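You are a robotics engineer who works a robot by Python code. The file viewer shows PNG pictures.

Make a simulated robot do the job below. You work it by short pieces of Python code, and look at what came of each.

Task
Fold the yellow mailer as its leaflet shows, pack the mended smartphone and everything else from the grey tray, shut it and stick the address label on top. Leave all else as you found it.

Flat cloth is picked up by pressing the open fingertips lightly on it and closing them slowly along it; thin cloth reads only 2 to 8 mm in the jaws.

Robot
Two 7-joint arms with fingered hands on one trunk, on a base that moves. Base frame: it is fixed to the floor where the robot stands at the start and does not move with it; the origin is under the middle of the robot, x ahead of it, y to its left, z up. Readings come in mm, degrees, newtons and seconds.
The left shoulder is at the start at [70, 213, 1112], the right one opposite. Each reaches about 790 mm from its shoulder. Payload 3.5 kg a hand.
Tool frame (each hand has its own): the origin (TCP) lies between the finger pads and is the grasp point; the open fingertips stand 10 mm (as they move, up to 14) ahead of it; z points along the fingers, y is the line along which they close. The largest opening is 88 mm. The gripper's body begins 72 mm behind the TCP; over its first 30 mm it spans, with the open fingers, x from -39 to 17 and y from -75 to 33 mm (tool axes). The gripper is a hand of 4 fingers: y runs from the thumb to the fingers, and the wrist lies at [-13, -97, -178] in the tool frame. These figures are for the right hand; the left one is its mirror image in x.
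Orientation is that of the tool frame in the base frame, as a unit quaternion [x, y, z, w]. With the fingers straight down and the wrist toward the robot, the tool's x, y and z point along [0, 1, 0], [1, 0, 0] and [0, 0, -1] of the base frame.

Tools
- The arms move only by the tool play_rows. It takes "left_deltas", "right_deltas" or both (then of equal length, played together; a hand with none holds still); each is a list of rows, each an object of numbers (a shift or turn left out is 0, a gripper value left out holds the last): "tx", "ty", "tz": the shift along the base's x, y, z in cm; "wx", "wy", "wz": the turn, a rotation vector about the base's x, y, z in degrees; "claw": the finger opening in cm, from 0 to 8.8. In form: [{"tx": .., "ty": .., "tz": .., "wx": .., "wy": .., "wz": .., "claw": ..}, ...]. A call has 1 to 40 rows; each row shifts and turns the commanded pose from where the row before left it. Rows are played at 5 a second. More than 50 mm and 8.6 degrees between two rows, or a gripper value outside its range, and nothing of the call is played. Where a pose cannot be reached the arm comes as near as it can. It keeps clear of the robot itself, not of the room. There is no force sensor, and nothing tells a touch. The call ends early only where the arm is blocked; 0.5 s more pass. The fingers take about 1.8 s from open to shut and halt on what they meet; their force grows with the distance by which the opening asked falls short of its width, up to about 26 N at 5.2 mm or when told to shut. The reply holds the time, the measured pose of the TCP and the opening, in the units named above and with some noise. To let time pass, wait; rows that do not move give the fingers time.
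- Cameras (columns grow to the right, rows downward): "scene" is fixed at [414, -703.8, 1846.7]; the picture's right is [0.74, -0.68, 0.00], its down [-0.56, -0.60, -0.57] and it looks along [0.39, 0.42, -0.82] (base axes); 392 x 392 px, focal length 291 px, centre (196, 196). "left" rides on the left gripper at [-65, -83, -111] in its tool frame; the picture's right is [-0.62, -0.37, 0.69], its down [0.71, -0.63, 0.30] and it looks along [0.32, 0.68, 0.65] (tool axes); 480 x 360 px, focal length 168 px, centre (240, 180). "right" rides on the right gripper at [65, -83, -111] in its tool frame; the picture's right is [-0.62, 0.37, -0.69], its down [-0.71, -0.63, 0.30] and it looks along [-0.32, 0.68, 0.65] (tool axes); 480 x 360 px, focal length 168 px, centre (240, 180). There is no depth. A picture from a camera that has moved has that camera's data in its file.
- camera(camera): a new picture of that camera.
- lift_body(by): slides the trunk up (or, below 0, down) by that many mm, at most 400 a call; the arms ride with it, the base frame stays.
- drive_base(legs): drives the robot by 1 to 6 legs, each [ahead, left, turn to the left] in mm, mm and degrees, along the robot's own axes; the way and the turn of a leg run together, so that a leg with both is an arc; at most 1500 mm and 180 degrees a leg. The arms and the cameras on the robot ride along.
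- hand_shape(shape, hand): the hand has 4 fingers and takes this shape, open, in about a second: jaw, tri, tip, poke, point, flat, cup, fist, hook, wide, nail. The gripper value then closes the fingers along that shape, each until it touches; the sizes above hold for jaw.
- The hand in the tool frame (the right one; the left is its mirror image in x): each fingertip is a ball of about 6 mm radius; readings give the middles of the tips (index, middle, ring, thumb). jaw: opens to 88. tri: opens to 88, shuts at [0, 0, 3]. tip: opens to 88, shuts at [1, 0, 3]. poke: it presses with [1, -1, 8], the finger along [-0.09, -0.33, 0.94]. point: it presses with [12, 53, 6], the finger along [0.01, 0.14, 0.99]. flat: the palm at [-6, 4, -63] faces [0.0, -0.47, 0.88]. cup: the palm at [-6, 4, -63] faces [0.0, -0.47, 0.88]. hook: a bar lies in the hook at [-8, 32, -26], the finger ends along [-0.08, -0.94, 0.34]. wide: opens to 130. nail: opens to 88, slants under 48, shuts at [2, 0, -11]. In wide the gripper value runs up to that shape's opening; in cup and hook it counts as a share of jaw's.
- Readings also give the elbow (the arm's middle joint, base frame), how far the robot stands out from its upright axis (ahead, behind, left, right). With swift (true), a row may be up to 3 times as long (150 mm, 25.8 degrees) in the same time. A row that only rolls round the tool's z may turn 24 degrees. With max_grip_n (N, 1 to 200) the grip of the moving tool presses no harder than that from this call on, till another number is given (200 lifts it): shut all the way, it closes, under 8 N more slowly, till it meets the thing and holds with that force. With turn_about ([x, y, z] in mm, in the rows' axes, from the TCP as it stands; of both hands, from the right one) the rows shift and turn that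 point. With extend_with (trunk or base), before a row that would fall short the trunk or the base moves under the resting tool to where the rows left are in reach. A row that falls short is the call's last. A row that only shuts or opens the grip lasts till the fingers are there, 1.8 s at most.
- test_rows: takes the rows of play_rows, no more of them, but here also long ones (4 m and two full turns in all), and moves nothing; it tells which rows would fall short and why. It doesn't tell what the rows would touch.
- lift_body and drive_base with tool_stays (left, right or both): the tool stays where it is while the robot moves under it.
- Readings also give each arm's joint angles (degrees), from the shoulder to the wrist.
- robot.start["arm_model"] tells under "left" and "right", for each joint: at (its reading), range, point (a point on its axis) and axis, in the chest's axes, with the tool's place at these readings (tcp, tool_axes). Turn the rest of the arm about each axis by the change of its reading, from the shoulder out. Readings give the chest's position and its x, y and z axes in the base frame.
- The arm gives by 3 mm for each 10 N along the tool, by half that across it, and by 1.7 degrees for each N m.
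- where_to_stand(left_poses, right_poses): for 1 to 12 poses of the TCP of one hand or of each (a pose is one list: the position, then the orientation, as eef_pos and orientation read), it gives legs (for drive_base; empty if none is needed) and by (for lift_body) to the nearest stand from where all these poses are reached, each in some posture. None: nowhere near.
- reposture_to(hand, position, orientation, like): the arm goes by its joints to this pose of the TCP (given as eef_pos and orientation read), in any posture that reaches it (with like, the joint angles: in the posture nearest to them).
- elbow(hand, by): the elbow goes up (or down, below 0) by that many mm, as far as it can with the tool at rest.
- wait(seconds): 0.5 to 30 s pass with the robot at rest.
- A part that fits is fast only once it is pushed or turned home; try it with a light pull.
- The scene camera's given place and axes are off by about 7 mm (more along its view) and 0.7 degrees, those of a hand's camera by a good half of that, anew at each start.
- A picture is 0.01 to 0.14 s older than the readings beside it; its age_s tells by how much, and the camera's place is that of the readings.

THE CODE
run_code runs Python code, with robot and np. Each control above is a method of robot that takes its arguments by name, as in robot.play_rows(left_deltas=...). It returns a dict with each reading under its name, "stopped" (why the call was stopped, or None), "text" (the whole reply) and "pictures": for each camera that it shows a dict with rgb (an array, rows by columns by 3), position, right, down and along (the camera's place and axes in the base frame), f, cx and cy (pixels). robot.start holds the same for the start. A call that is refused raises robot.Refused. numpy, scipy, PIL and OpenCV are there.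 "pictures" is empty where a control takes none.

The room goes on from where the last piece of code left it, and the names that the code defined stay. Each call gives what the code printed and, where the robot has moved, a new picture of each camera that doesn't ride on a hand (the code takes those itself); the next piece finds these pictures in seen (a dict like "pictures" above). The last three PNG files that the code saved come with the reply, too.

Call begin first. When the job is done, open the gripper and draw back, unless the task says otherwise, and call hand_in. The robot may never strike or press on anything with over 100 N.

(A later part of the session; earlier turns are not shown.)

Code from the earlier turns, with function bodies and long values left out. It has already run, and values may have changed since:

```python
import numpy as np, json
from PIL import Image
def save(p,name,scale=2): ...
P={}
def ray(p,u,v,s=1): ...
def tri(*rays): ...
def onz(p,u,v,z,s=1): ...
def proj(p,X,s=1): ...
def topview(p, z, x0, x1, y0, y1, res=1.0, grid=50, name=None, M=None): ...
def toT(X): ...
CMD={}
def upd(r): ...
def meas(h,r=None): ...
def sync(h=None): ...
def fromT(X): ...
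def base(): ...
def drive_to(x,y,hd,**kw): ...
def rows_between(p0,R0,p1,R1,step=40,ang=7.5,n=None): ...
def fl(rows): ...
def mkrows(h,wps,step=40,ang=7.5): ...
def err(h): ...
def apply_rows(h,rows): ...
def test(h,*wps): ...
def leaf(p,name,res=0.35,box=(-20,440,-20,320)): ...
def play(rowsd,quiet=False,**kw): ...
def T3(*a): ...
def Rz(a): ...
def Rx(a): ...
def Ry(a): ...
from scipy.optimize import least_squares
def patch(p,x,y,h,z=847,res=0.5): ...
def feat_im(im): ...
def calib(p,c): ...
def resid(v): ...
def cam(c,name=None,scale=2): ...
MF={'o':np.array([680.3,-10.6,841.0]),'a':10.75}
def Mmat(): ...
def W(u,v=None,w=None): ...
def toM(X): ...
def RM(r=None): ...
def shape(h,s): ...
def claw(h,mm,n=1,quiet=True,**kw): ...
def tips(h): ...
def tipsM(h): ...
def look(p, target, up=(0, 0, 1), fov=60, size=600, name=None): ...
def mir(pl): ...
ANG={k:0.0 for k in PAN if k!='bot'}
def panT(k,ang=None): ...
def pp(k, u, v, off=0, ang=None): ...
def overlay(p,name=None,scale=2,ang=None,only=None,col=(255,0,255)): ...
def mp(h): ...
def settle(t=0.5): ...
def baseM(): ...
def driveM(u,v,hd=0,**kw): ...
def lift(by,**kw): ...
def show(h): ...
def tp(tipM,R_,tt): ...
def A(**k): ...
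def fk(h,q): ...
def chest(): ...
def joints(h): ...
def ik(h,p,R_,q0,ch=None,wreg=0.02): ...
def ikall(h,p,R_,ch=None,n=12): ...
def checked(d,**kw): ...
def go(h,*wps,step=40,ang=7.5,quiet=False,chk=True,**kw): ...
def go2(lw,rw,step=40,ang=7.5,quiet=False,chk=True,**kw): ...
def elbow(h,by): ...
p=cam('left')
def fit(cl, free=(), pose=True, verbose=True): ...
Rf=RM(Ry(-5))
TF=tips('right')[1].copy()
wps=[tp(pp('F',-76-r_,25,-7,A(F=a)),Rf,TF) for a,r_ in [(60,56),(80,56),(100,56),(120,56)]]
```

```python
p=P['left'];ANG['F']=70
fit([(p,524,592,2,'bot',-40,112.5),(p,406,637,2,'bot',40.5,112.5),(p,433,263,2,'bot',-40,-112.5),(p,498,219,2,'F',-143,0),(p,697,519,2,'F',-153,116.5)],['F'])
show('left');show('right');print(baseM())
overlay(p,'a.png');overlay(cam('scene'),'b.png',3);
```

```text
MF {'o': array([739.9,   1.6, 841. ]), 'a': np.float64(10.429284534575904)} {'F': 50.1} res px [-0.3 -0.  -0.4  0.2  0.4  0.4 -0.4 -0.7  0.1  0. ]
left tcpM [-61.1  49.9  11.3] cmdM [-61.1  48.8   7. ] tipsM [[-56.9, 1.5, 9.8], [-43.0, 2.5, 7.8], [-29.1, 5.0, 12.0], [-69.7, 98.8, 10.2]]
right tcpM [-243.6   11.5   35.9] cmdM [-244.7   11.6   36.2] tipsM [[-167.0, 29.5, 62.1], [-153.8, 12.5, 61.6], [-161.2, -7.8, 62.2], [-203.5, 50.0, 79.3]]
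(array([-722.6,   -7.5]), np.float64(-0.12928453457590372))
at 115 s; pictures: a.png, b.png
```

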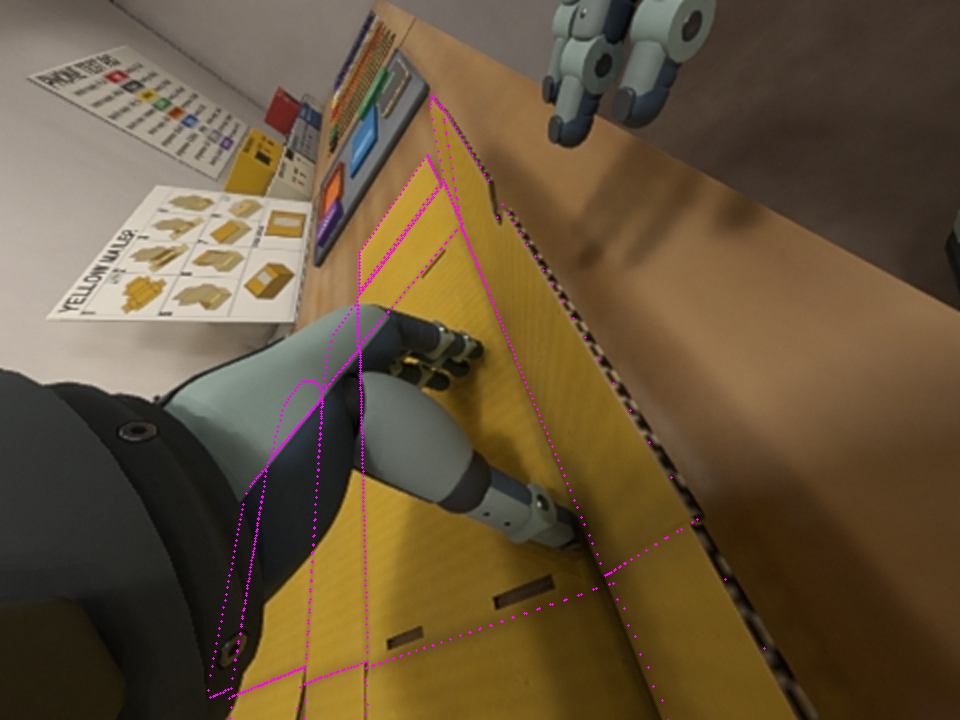

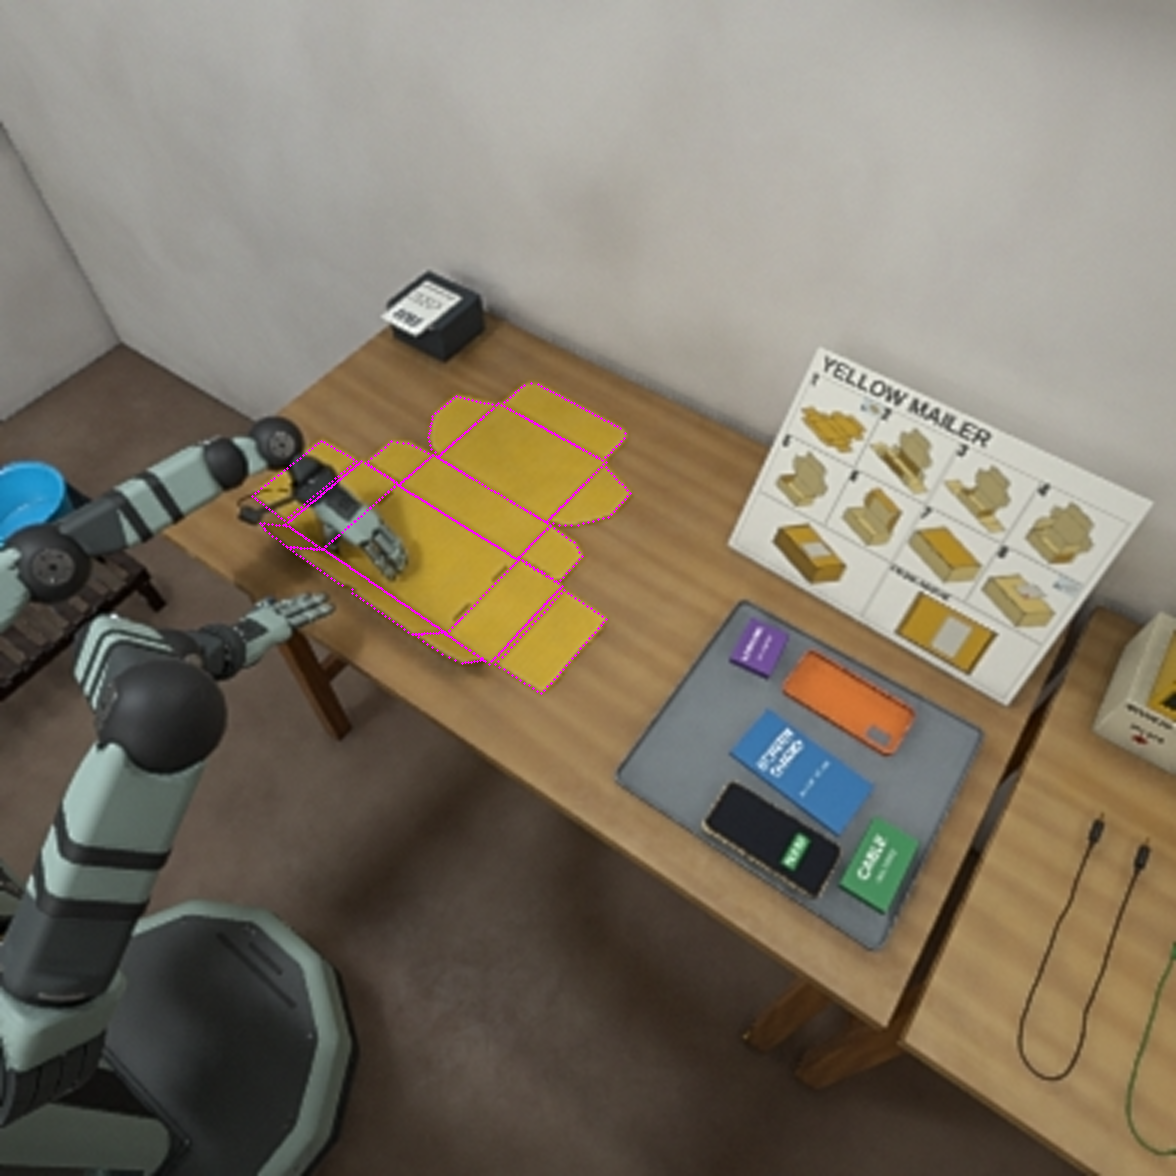

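```python
go('right',(W(-260,-60,120),None),(W(-200,-260,150),RM(Rz(30))),step=30)
c=toM(CMD['left'][0])
go('left',(W(c[0],c[1],4),None),step=3);show('left')
go('left',(W(c[0]-70,c[1],4),None),step=6);show('left')
go('left',(W(c[0]-70,c[1],25),None),(W(c[0]-20,c[1]+30,130),None),step=15);show('left')
p=cam('left');MF['o'][:2]=W(-70,0,0)[:2];overlay(p,'a.png');
```

```text
right at [ 592.7 -290.1  988.7] err [ 2.4  0.2 -2.3] [0.2 0.2 0.1] gap 0.0 t 117.9
left at [671.9  40.6 852.2] err [0.9 2.1 7.2] [-0.6 -0.6  0. ] gap 82.2 t 118.5
left tcpM [-59.8  50.7  11.2] cmdM [-61.1  48.8   4. ] tipsM [[-55.7, 2.3, 9.9], [-42.1, 2.6, 8.5], [-27.9, 5.7, 12.2], [-68.4, 99.6, 9.9]]
left at [603.2  23.7 851.2] err [ 1.1 -2.2  6.2] [-0.7 -0.8  0.1] gap 78.4 t 121.3
left tcpM [-130.5   46.5   10.2] cmdM [-131.1   48.8    4. ] tipsM [[-124.9, -3.6, 9.4], [-112.0, -0.7, 6.7], [-98.4, 1.6, 11.4], [-140.8, 92.7, 8.3]]
left at [646.7  64.7 971.9] err [0.8 0.3 0.9] [-0.1 -0.   0. ] gap 81.1 t 123.9
left tcpM [-80.3  78.9 130.9] cmdM [-81.1  78.8 130. ] tipsM [[-76.3, 29.7, 128.8], [-62.3, 31.0, 126.7], [-48.3, 34.0, 131.2], [-89.3, 128.3, 129.8]]
at 124 s; pictures: scene, a.png
```

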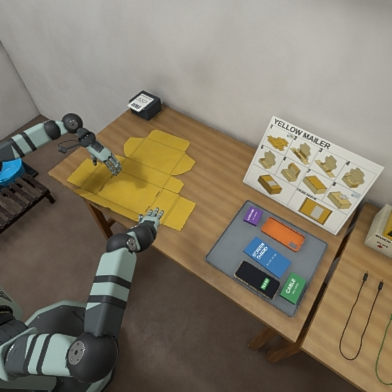

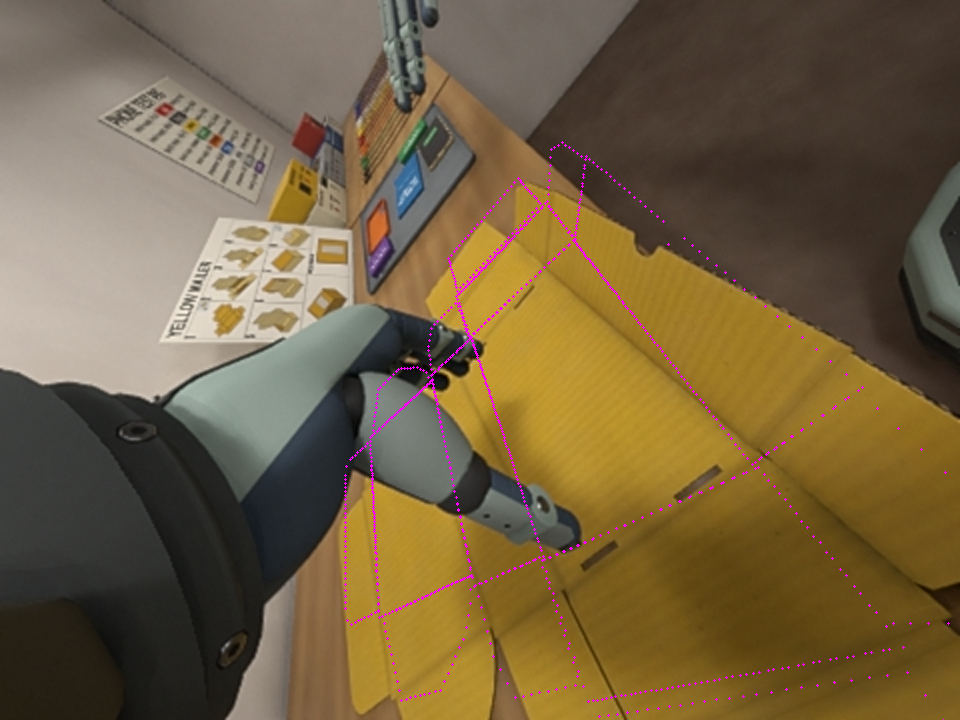

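```python
fit([(p,698,483,2,'bot',-40,112.5),(p,599,556,2,'bot',40.5,112.5),(p,524,297,2,'bot',-40,-112.5),(p,645,255,2,'F',-143,0),(p,564,591,2,'bot',79,117)],['F'])
show('left');show('right');print(baseM())
overlay(cam('scene'),'b.png',3);
def edgeM(): return [toM(fromT([542,l,841]))[:2].round(0).tolist() for l in (200,-100,-400)]
print(edgeM())
```

```text
MF {'o': array([682.9,   2.7, 841. ]), 'a': np.float64(21.15595615068264)} {'F': 44.2} res px [-0.   0.5  0.1  0.   0.2  0.2 -0.4 -1.6 -0.6  0.5]
left tcpM [-11.4  70.9 130.9] cmdM [-12.3  70.9 130. ] tipsM [[-16.7, 21.8, 128.8], [-2.7, 20.4, 126.7], [11.6, 20.8, 131.2], [-11.1, 121.1, 129.8]]
right tcpM [-190.1 -240.9  148. ] cmdM [-192.1 -239.8  150. ] tipsM [[-117.8, -205.2, 167.2], [-101.1, -218.7, 165.5], [-103.5, -240.1, 166.8], [-156.4, -193.1, 187.5]]
(array([-658.6,  105.5]), np.float64(-10.85595615068264))
[[-72.0, 359.0], [-117.0, 63.0], [-163.0, -234.0]]
at 126 s; pictures: b.png
```

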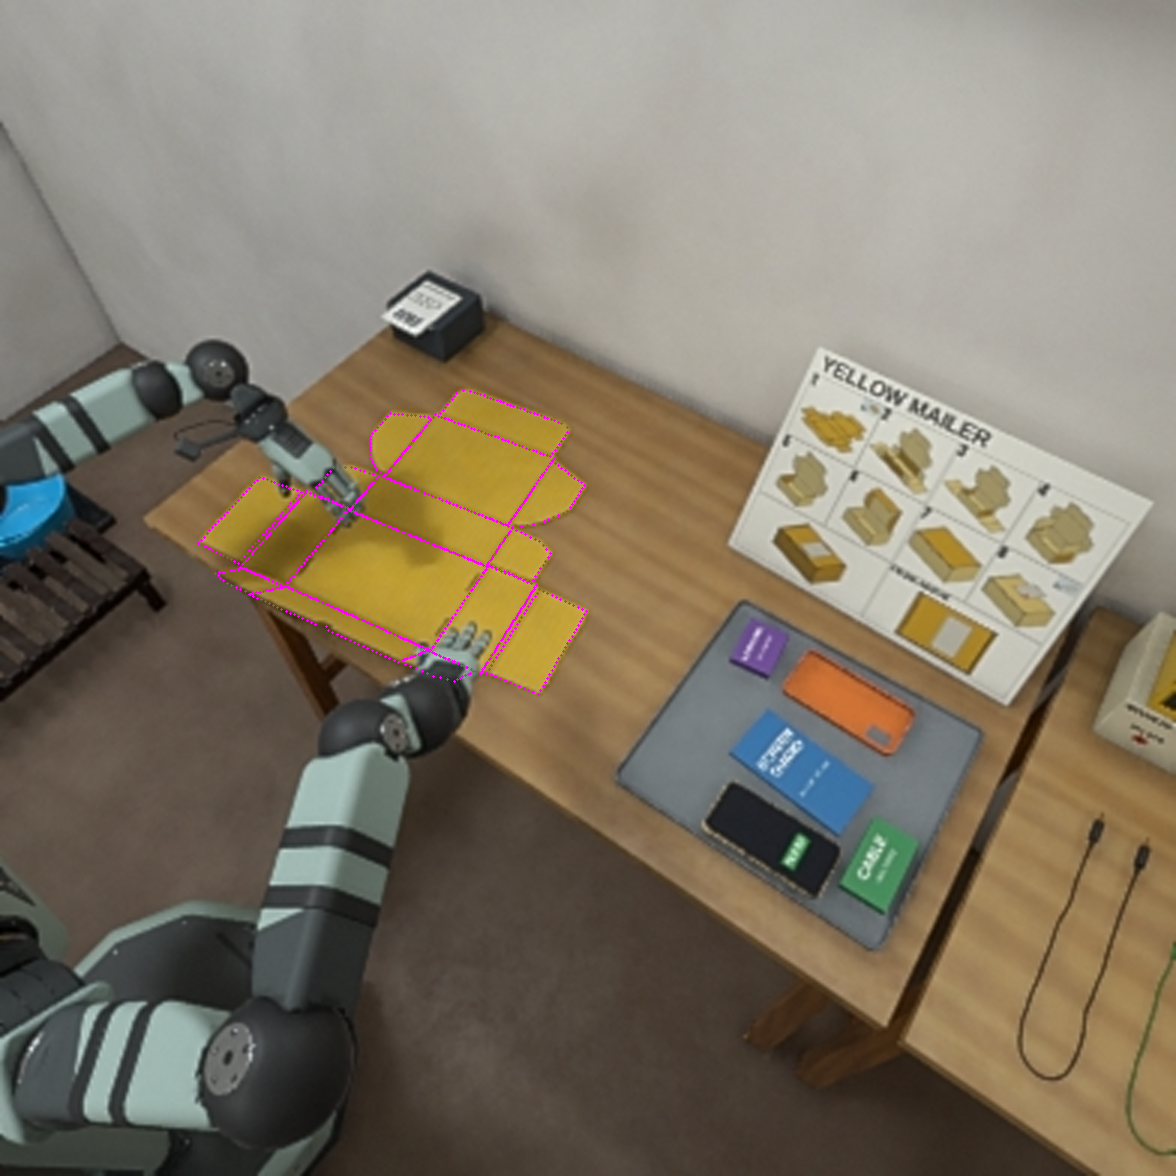

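```python
def chestM(u,v,hd,z):
    c=W(u,v,0);Rm=Rz(MF['a']+hd).as_matrix();return (np.array([c[0],c[1],z])+Rm@np.array([3,2,0]),Rm)
def best(h,p,R_,ch,n=6):
    o=ikall(h,p,R_,ch,n)
    return 'none' if not o else 'mg %d q %s el %s'%(o[0][0],o[0][1].round(0),o[0][2].round(0))
TF=np.array([-9,88,-15.]);TJ=np.array([0,0,3.])
for st in [(-440,-40,0,1110),(-440,-120,15,1110),(-430,-180,25,1110)]:
    ch=chestM(*st);print(st)
    print(' R start',best('right',*tp((235,-215,12),RM(Rz(60)*Ry(-10)),TF),ch))
    print(' R under',best('right',*tp((245,-145,10),RM(Rz(60)*Ry(-10)),TF),ch))
    print(' R 45',best('right',*tp((210,-145,110),RM(Rz(90)*Ry(-10)),TF),ch))
    print(' R 90',best('right',*tp((60,-145,165),RM(Rz(100)*Ry(-10)),TF),ch))
    print(' L lever',best('left',*tp((-120,-20,35),RM(Rz(-70)),TJ),ch))
    print(' L hold',best('left',*tp((30,-20,8),RM(Rz(-70)),TJ),ch))
```

```text
(-440, -40, 0, 1110)
 R start mg 57 q [101.  35.  30.  60. -15. -40. -80.] el [-119. -409.  291.]
 R under mg 51 q [101.  28.  32.  62. -12. -33. -77.] el [-102. -378.  294.]
 R 45 mg 14 q [ 93.  16.  45.  16.  -0. -87. -99.] el [ -79. -313.  262.]
 R 90 mg 39 q [131.  35.  21.  82. -16. -66. -93.] el [-163. -411.  409.]
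 L lever mg 3 q [116.  34.  61. 140.  33.  16. -61.] el [-129.  317.  369.]
 L hold mg 37 q [115.  24.  48. 106.  17.  -6. -76.] el [-108.  278.  366.]
(-440, -120, 15, 1110)
 R start mg 55 q [114.  55.  27.  84.  -2. -24. -88.] el [ -87. -486.  317.]
 R under mg 60 q [110.  46.  31.  84.  -2. -18. -82.] el [ -61. -447.  317.]
 R 45 mg 54 q [115.  39.  25.  62. -16. -60. -85.] el [ -53. -417.  344.]
 R 90 mg 24 q [ 146.   51.   19.  101.   10.  -54. -103.] el [-133. -489.  411.]
 L lever mg 12 q [116.  33.  58. 132.  27.   1. -79.] el [-231.  304.  369.]
 L hold mg 36 q [114.  13.  44.  94.   9. -20. -82.] el [-173.  224.  367.]
(-430, -180, 25, 1110)
 R start mg 46 q [118.  73.  35.  97.  14. -13. -96.] el [ -67. -550.  294.]
 R under mg 48 q [114.  59.  33.  96.   6.  -7. -85.] el [ -27. -495.  313.]
 R 45 mg 41 q [128.  39.  -2.  76. -37. -46. -70.] el [ -18. -427.  386.]
 R 90 mg 31 q [ 138.   74.   48.  110.   47.  -40. -112.] el [ -83. -556.  333.]
 L lever mg 18 q [117.  31.  55. 125.  24. -10. -90.] el [-292.  267.  375.]
 L hold mg 29 q [113.   6.  41.  85.   3. -30. -85.] el [-207.  175.  364.]
at 126 s; pictures: none, as the robot has not moved
```

```python
lift(45);driveM(-440,-120,15)
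claw('left',0)
show('left');show('right')
RL=RM(Rz(-60));RRr=RM(Rz(60)*Ry(-10));TF=tips('right')[1].copy();print(TF)
go2([(W(-95,-30,110),RL)],[tp((235,-235,70),RRr,TF)],step=30)
show('left');show('right');print(joints('left'),joints('right'))
overlay(cam('left'),'a.png');overlay(cam('right'),'b.png');
```

```text
chest [31.0, -135.8, 1106.0] None
base [ 311.3 -263.4   36.6] None
baseM (array([-442.5, -114.1]), np.float64(15.544043849317362))
left tcpM [158.4 138.4 175.5] cmdM [158.5 138.3 175.5] tipsM [[154.8, 134.5, 171.9], [167.2, 140.3, 172.2], [180.5, 145.4, 175.3], [155.8, 143.9, 173.4]]
right tcpM [ 133.1 -218.2  194.9] cmdM [ 133.2 -218.3  194.8] tipsM [[182.6, -154.6, 214.2], [203.5, -159.5, 212.6], [210.6, -179.8, 214.0], [142.5, -160.5, 234.3]]
[ -8.5  91.3 -17.8]
left at [605.5 -61.6 950.4] err [ 0.4 -2.  -0.6] [ 0.1 -0.2  0. ] gap 0.1 t 140.5
right at [ 966.  -215.7  876.7] err [ 0.9  0.4 -0.9] [-0.1 -0.2  0.3] gap 0.0 t 140.5
left tcpM [-95.4 -32.  109.4] cmdM [-95. -30. 110.] tipsM [[-101.1, -31.5, 108.3], [-85.6, -28.2, 106.7], [-73.9, -23.3, 109.3], [-91.3, -37.3, 111.2]]
right tcpM [ 185.2 -305.8   35.7] cmdM [ 184.2 -305.9   36.6] tipsM [[214.0, -235.4, 68.5], [235.5, -234.5, 69.0], [247.7, -252.4, 68.8], [175.3, -254.1, 82.6]]
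[153.9   4.3  26.9 130.5 -14.7  -4.8 -51.2] [120.2  64.8  38.4  85.7  18.7 -28.8 -98. ]
at 140 s; pictures: scene, a.png, b.png
```

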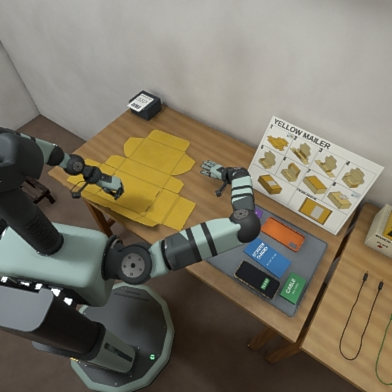

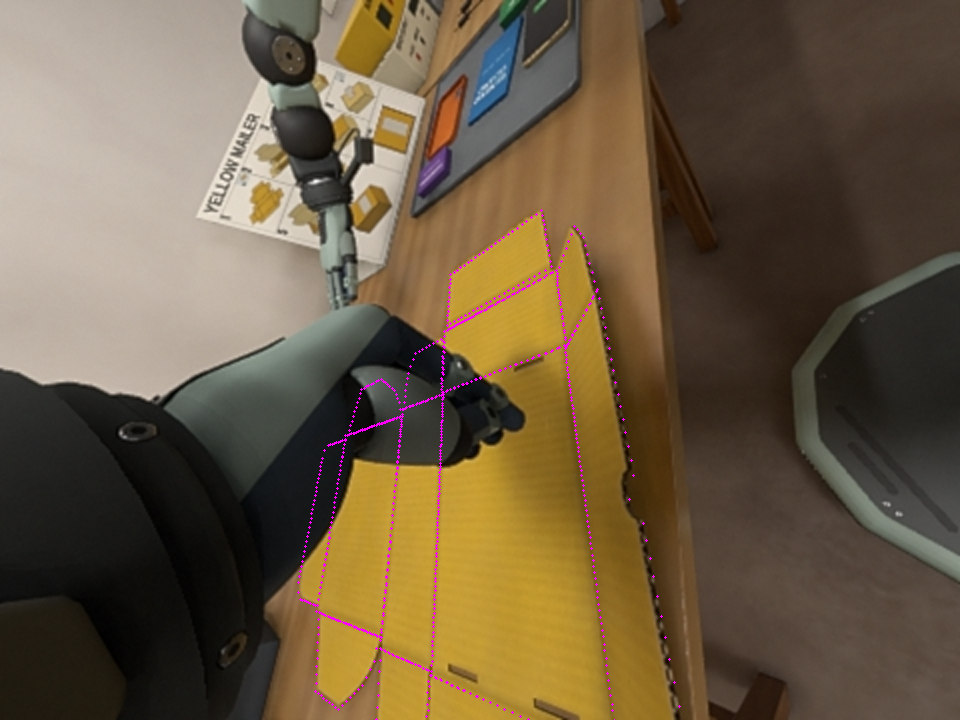

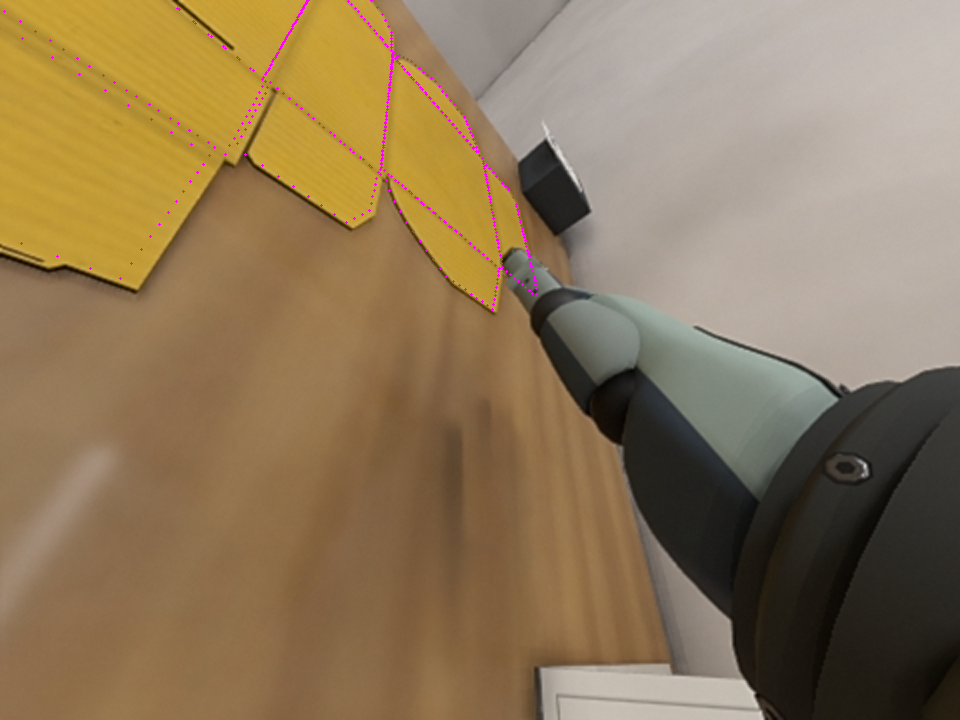

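```python
TI=tips('left')[0].copy();print(tips('left'))
wps=[tp(pp('F',-76-58,-35,7,A(F=a)),RL,TI) for a in (55,44,36,28,22)]
go('left',tp((-108,-35,75),RL,TI),step=20)
go('left',*wps,step=4);show('left')
overlay(cam('left'),'a.png');overlay(cam('right'),'b.png');
```

```text
[[-4.7 -3.3  1.1]
 [10.4  1.6  2.7]
 [23.   3.2  0.2]
 [ 0.9  6.6 -1.8]]
left at [600.1 -67.7 917. ] err [-0.2 -0.4 -0.1] [ 0.  -0.1  0. ] gap 0.1 t 141.3
left at [581.7 -75.  872.7] err [-0.8 -0.7  1.4] [ 0.  -0.1  0. ] gap 0.1 t 144.9
left tcpM [-122.4  -35.9   31.7] cmdM [-121.4  -35.5   30.3] tipsM [[-128.1, -35.4, 30.6], [-112.6, -32.1, 29.0], [-100.9, -27.2, 31.5], [-118.3, -41.2, 33.5]]
at 145 s; pictures: scene, a.png, b.png
```

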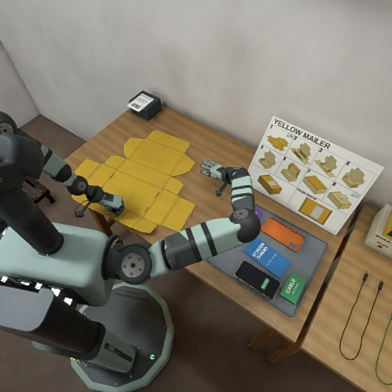

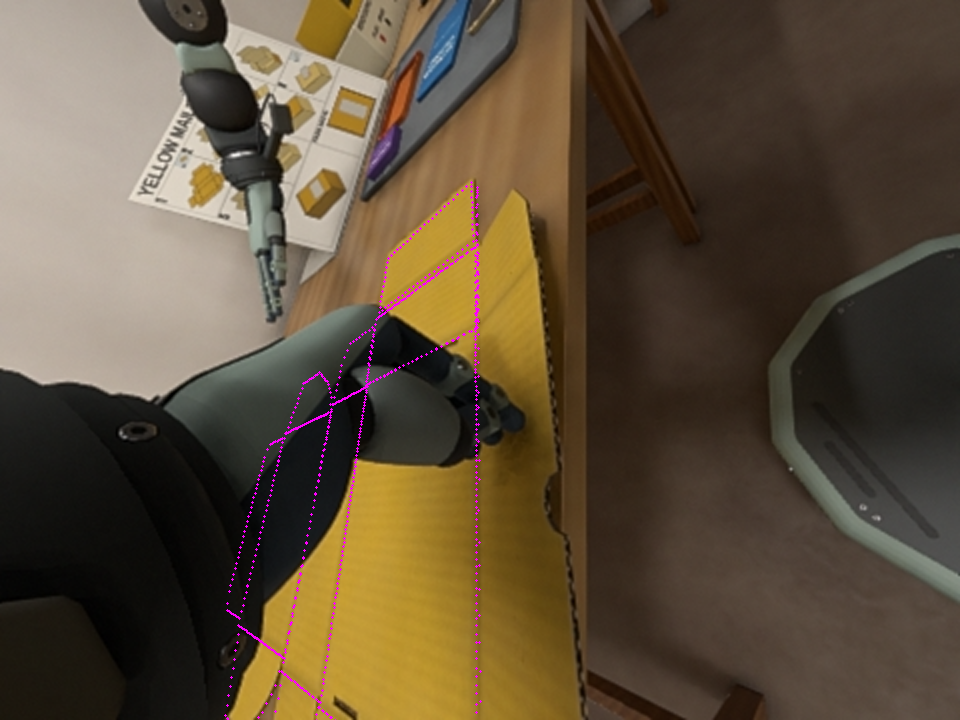

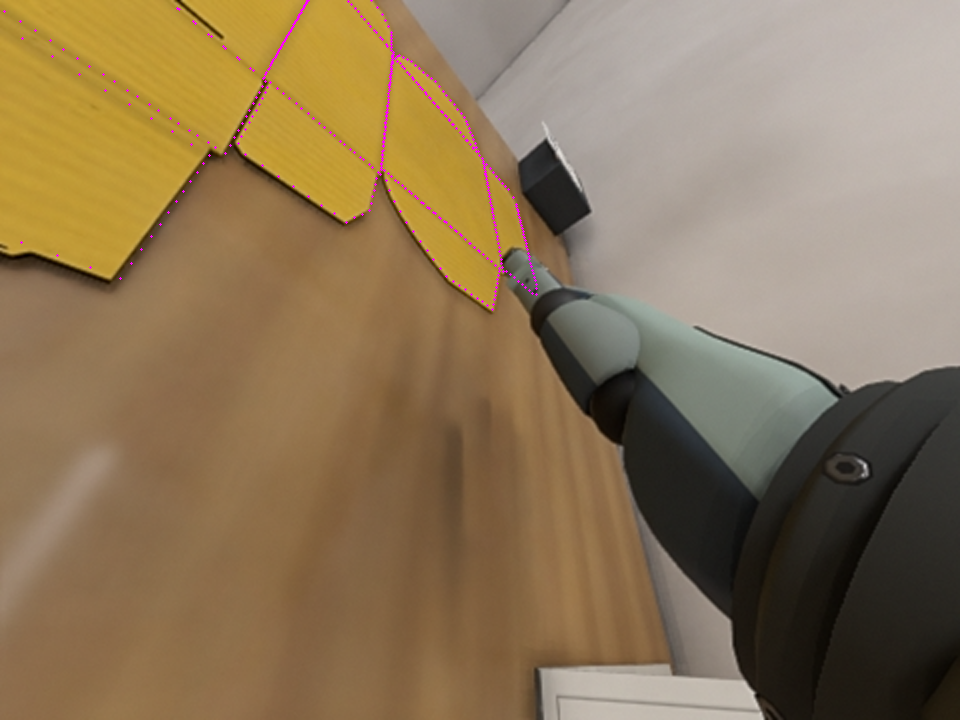

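```python
wps=[tp(pp('F',-76-58,-35,7,A(F=a)),RL,TI) for a in (16,9)]
go('left',*wps,step=3);show('left')
overlay(cam('left'),'a.png');overlay(cam('right'),'b.png');
```

```text
left at [576.7 -77.6 859.9] err [-1.1 -1.5  0.8] [-0.1 -0.   0. ] gap 0.1 t 146.4
left tcpM [-128.   -36.5   18.9] cmdM [-126.5  -35.5   18.1] tipsM [[-133.7, -36.0, 17.8], [-118.2, -32.7, 16.2], [-106.5, -27.8, 18.7], [-123.9, -41.8, 20.7]]
at 146 s; pictures: scene, a.png, b.png
```

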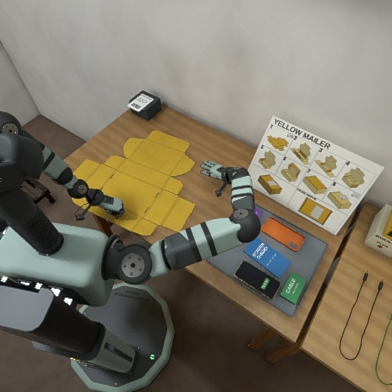

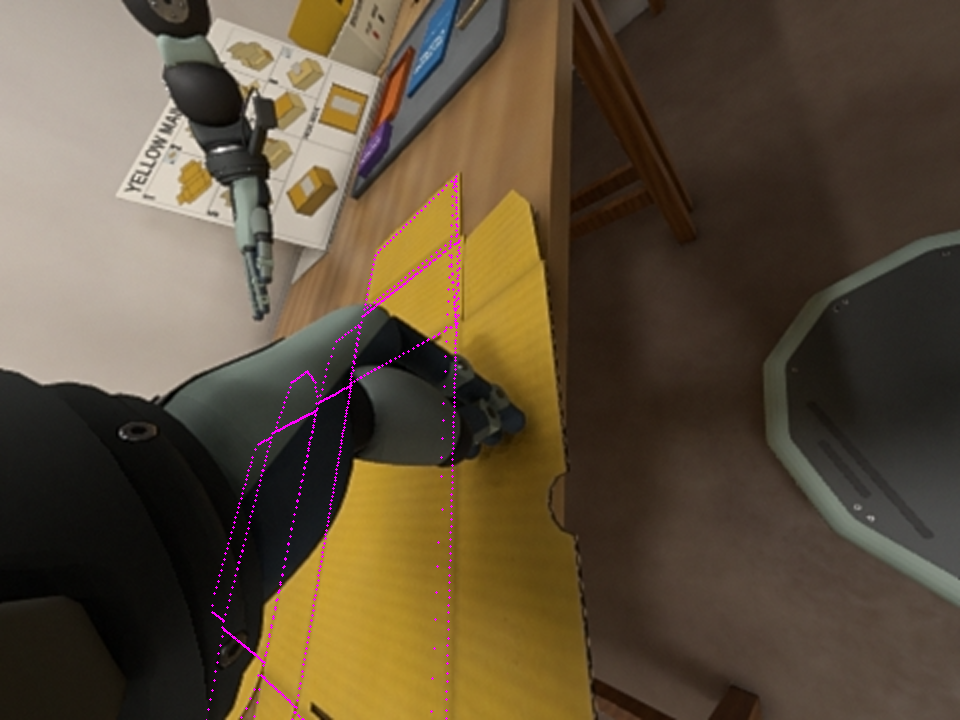

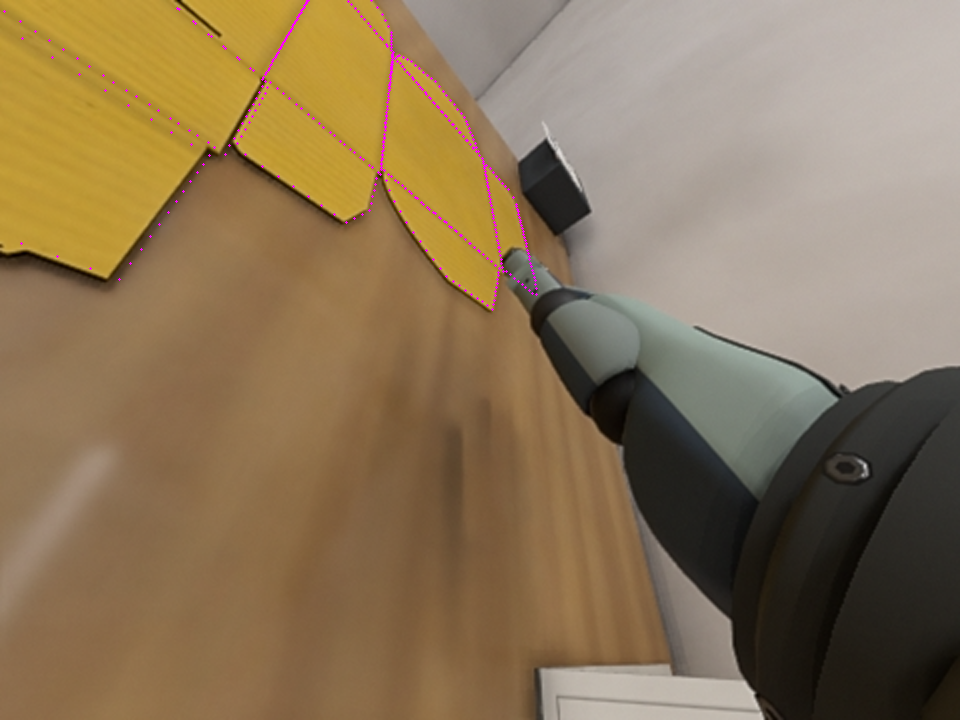

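```python
go('left',tp((-115,-35,70),RL,TI),(W(-20,0,120),RM(Rz(-70)),88),step=15)
claw('left',88)
go('right',(W(235,-235,70),RM(Rz(85))),step=25)
shape('right','nail');claw('right',48);print(tips('right'))
overlay(cam('left'),'a.png');overlay(cam('right'),'b.png');
```

```text
left at [663.9  -4.6 963.6] err [-0.4 -0.1  2.6] [-0.2  0.2 -0. ] gap 86.8 t 149.3
right at [ 986.8 -133.5  910.7] err [-0.1 -1.8 -0.3] [-0.   0.1  0.2] gap 0.0 t 150.9
[[ -0.1  30.6 -10.9]
 [ -8.2  -3.8 -39.6]
 [-21.7  -5.8 -46.2]
 [  0.8 -30.4 -10.8]]
at 153 s; pictures: scene, a.png, b.png
```

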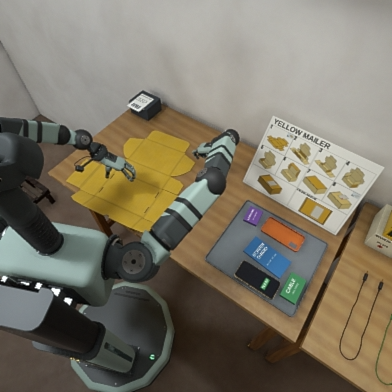

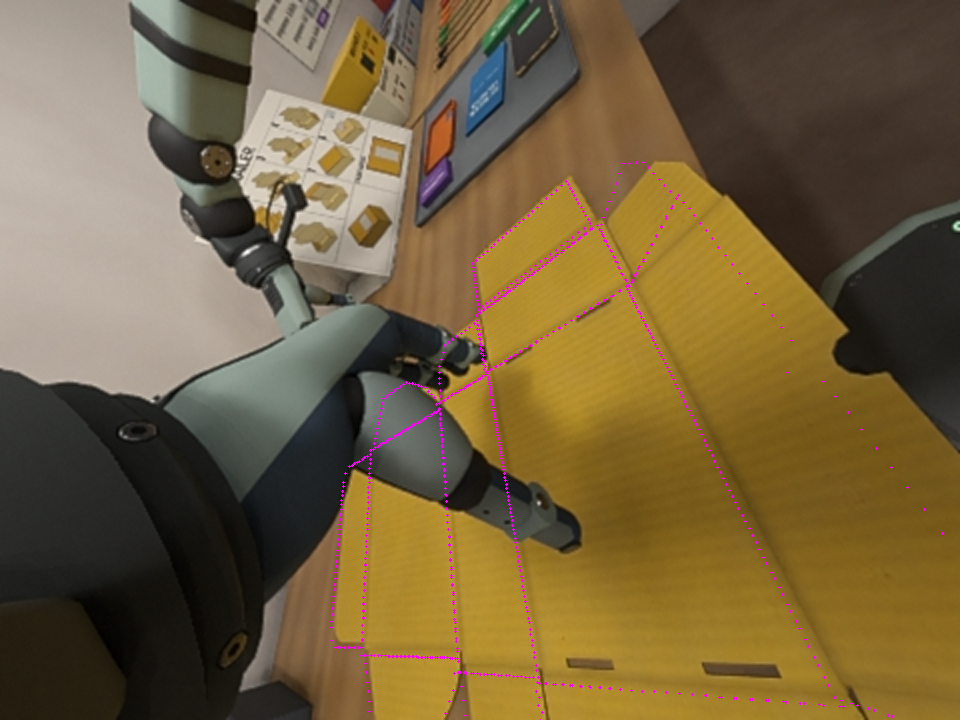

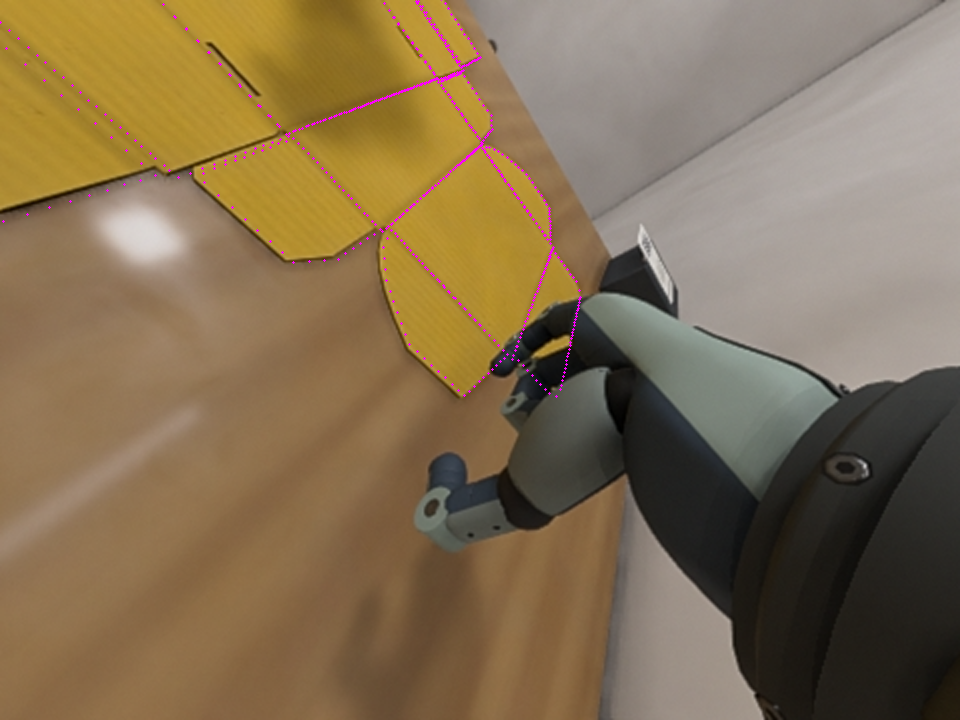

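```python
p=P['left'];q=P['right']
fit([(p,741,670,2,'bot',-40,112.5),(p,590,664,2,'bot',40.5,112.5),(p,593,310,2,'bot',-40,-112.5),(p,518,356,2,'bot',40.5,-112.5),(p,834,355,2,'F',-143,0),(q,461,397,2,'wR',273,-175)],['F'])
RH=RM(Rz(-75))
go('left',(W(25,-20,30),RH),step=20)
go('left',(W(25,-20,6),RH),step=6);show('left')
TT=tips('right')[3].copy()
RN=RM(Rz(85)*Ry(-5))
go('right',tp((240,-195,25),RN,TT),step=15)
for w in [12,9,7,5,3]:
    go('right',tp((240,-195,w),RN,TT),step=4,quiet=True);print(w,tipsM('right')[[0,3]].tolist(),err('right')[0],tips('right')[3])
cam('right','b.png');
```

```text
MF {'o': array([679.5,  -3.1, 841. ]), 'a': np.float64(21.486778589870887)} {'F': 24.8} res px [ 0.1 -1.   0.5 -0.  -0.5  0.2  0.  -0.2 -0.2  1.1 -0.6 -1. ]
left at [708.6 -13.5 870.9] err [-1.5 -1.  -0.1] [ 0.  0. -0.] gap 86.8 t 154.9
left at [709.9 -13.6 851.2] err [-0.2 -1.1  4.2] [-0.4 -0.7 -0.1] gap 86.3 t 156.4
left tcpM [ 24.4 -20.9  10.2] cmdM [ 25. -20.   6.] tipsM [[31.8, -66.8, 8.0], [45.8, -65.9, 8.5], [59.7, -63.2, 10.9], [11.1, 28.8, 9.1]]
right at [965.4 -67.  856.7] err [-0.8 -0.6 -1.2] [-0.   0.1 -0. ] gap 47.8 t 158.2
12 [[245.20873983317944, -134.7535855498818, 16.22115569913285], [238.9786063085549, -195.20008148815316, 10.814995781974062]] [-0.9 -0.6 -1.2] [  0.8 -30.4 -10.8]
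9 [[244.95233927164853, -135.40493703107043, 12.421155699132783], [238.72220574702402, -195.8514329693418, 7.014995781973994]] [-0.9 -1.3 -2. ] [  0.8 -30.4 -10.8]
7 [[244.31190920388252, -133.7557404605243, 11.621155699132828], [238.08177567925807, -194.20223639879566, 6.214995781974039]] [-2.1  0.  -0.8] [  0.8 -30.4 -10.8]
5 [[243.96136541023353, -134.02247146650285, 11.254464448154181], [239.57081388670008, -194.15139804008925, 6.126575367114128]] [-2.3 -0.4  0.9] [ -1.  -29.9 -10.9]
3 [[243.93085221672047, -133.69481736786028, 11.237849752586499], [239.55007165902705, -193.8276894527195, 6.14801119608137]] [-2.4 -0.1  2.9] [ -1.  -29.9 -10.9]
at 162 s; pictures: scene, b.png
```

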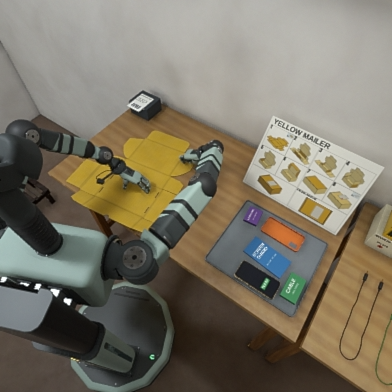

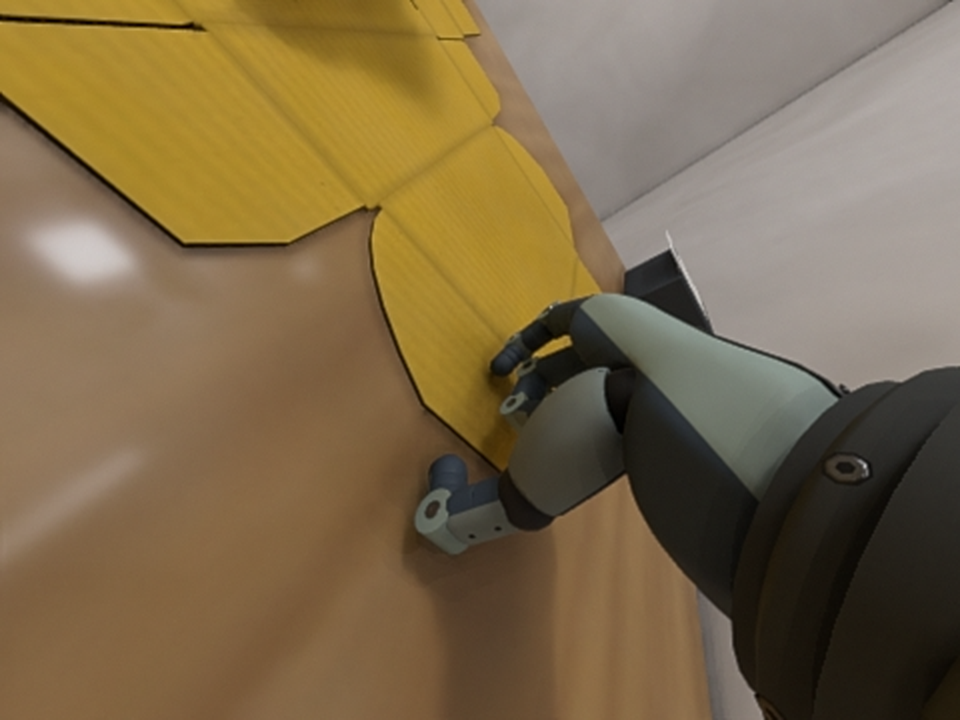

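```python
go('right',tp((241,-195,5.5),RN,TT),step=4,quiet=True)
ims=[]
for v in [-182,-176,-170]:
    go('right',tp((241,v,5.5),RN,TT),step=2,quiet=True);print(v,tipsM('right')[[0,3]].round(1).tolist(),err('right')[0],tips('right')[3])
    ims.append(look(cam('right'),W(241,-172,5),fov=35,size=400)['rgb'])
Image.fromarray(np.hstack(ims)).save('a.png');save(P['right'],'b.png')
```

```text
-182 [[247.5, -123.3, 11.7], [242.5, -184.1, 6.9]] [ 1.  -1.5  0.9] [ -0.4 -30.6 -11.2]
-176 [[247.9, -116.7, 10.7], [242.8, -177.5, 5.8]] [ 1.1 -0.9 -0.2] [ -0.4 -30.6 -11.2]
-170 [[248.9, -111.0, 10.3], [243.3, -173.0, 5.6]] [ 2.2 -0.8 -0.5] [  0.  -31.8 -11.4]
at 167 s; pictures: scene, a.png, b.png
```

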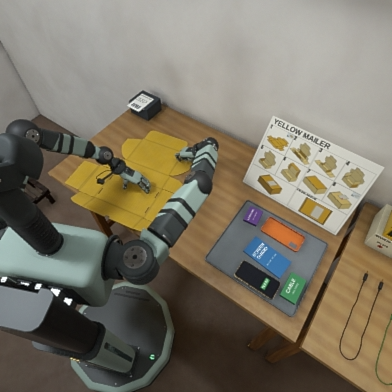

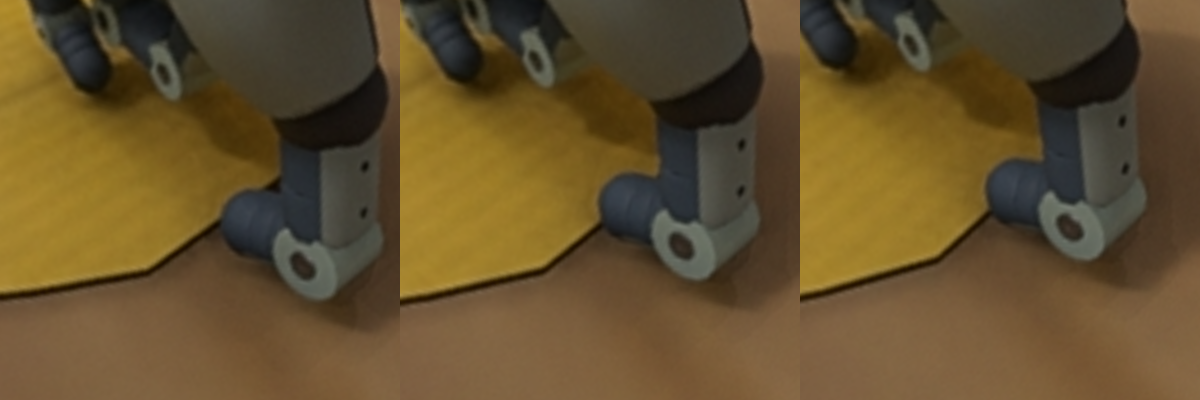

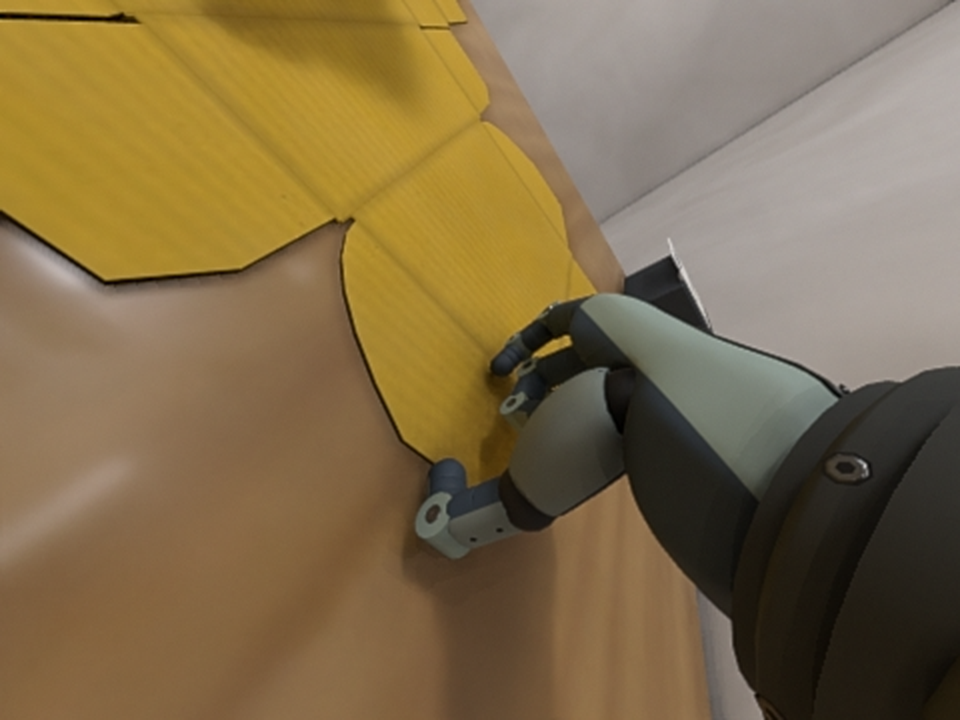

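```python
ims=[]
for v,w in [(-169,9),(-167,15),(-165,22)]:
    go('right',tp((241,v,w),RN,TT),step=2,quiet=True);print(v,tipsM('right')[[0,3]].round(1).tolist(),err('right')[0],tips('right')[3])
    ims.append(look(cam('right'),W(241,-172,5),fov=35,size=400)['rgb'])
Image.fromarray(np.hstack(ims)).save('a.png');save(P['right'],'b.png')
```

```text
-169 [[247.7, -109.4, 12.9], [242.8, -169.6, 7.3]] [ 0.8 -0.6 -1.5] [ -0.4 -30.1 -10.5]
-167 [[247.7, -107.1, 19.0], [242.0, -166.2, 13.7]] [ 0.8 -0.3 -1.4] [  0.6 -29.  -10.8]
-165 [[246.1, -104.7, 25.2], [240.3, -163.8, 19.9]] [-0.9 -0.5 -2.2] [  0.6 -29.  -10.8]
at 171 s; pictures: scene, a.png, b.png
```

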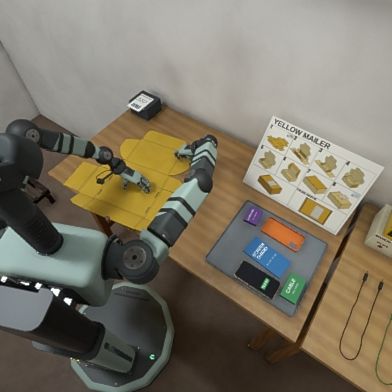

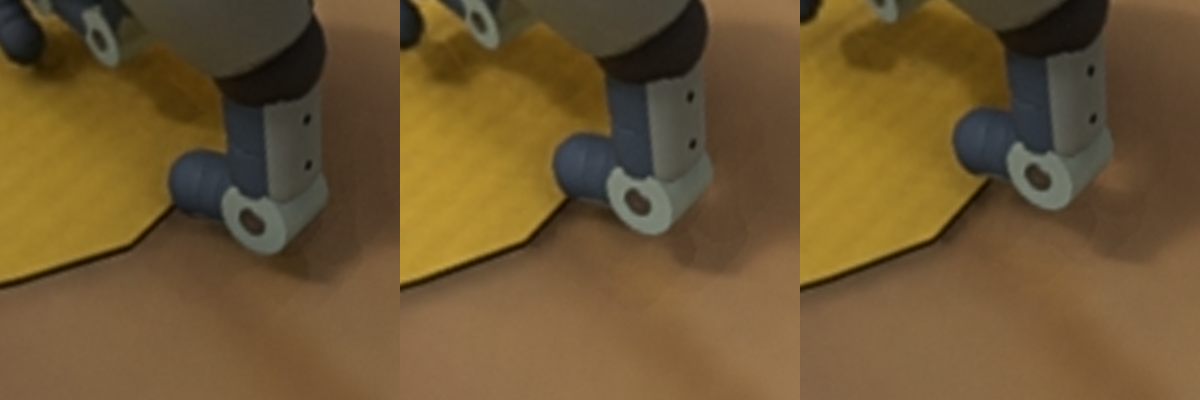

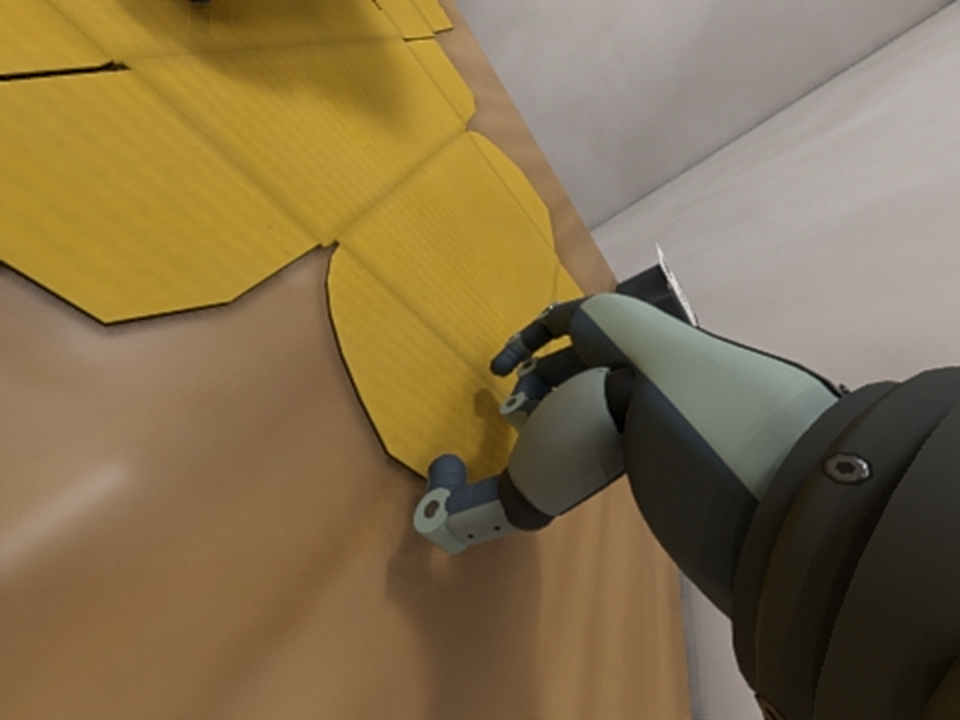

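```python
q=P['right'];p=cam('left','a.png')
fit([(q,104,323,2,'eBR',136,-188),(q,231,302,2,'eBR',149,-164),(q,387,453,2,'wR',217,-175),(q,128,66,2,'bot',79,-117),(q,466,131,2,'lid',155,110)])
overlay(p,'a.png')
TN=tips('right')[0].copy();RN=RM(Rz(20)*Ry(4))
go('right',(W(230,-190,60),None),tp((175,-172,40),RN,TN),step=20)
go('right',tp((168,-170,14),RN,TN),step=8)
for w in [10,8,6,4.5]:
    go('right',tp((168,-170,w),RN,TN),step=4,quiet=True);print(w,tipsM('right')[[0,3]].round(1).tolist(),err('right')[0],tips('right')[0])
overlay(cam('right'),'b.png');cam('left','c.png');
```

```text
MF {'o': array([678.3,  -2.4, 841. ]), 'a': np.float64(23.70520943097275)} {} res px [ 1.2  0.3 -1.2  1.4 -3.  -2.2 -0.   1.2  0.2 -0.3]
right at [ 885.4 -109.8  869.2] err [ 0.4  1.3 -3.1] [-0.3 -0.3  0.1] gap 47.6 t 174.6
right at [ 877.4 -112.1  844.3] err [-0.4 -0.  -2. ] [-0.3 -0.3  0.1] gap 47.6 t 175.9
10 [[168.6, -170.4, 8.2], [112.5, -190.2, 12.2]] [ 0.8 -0.2 -1.9] [ -0.1  30.6 -10.9]
8 [[169.0, -170.0, 5.6], [112.9, -189.8, 9.6]] [ 1.   0.3 -2.5] [ -0.1  30.6 -10.9]
6 [[168.1, -168.7, 3.9], [112.0, -188.4, 8.0]] [-0.4  1.2 -2.1] [ -0.1  30.6 -10.9]
4.5 [[168.0, -168.5, 3.7], [109.1, -189.1, 7.2]] [-0.5  1.3 -1. ] [ -0.1  30.6 -10.9]
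at 179 s; pictures: scene, a.png, b.png, c.png
```

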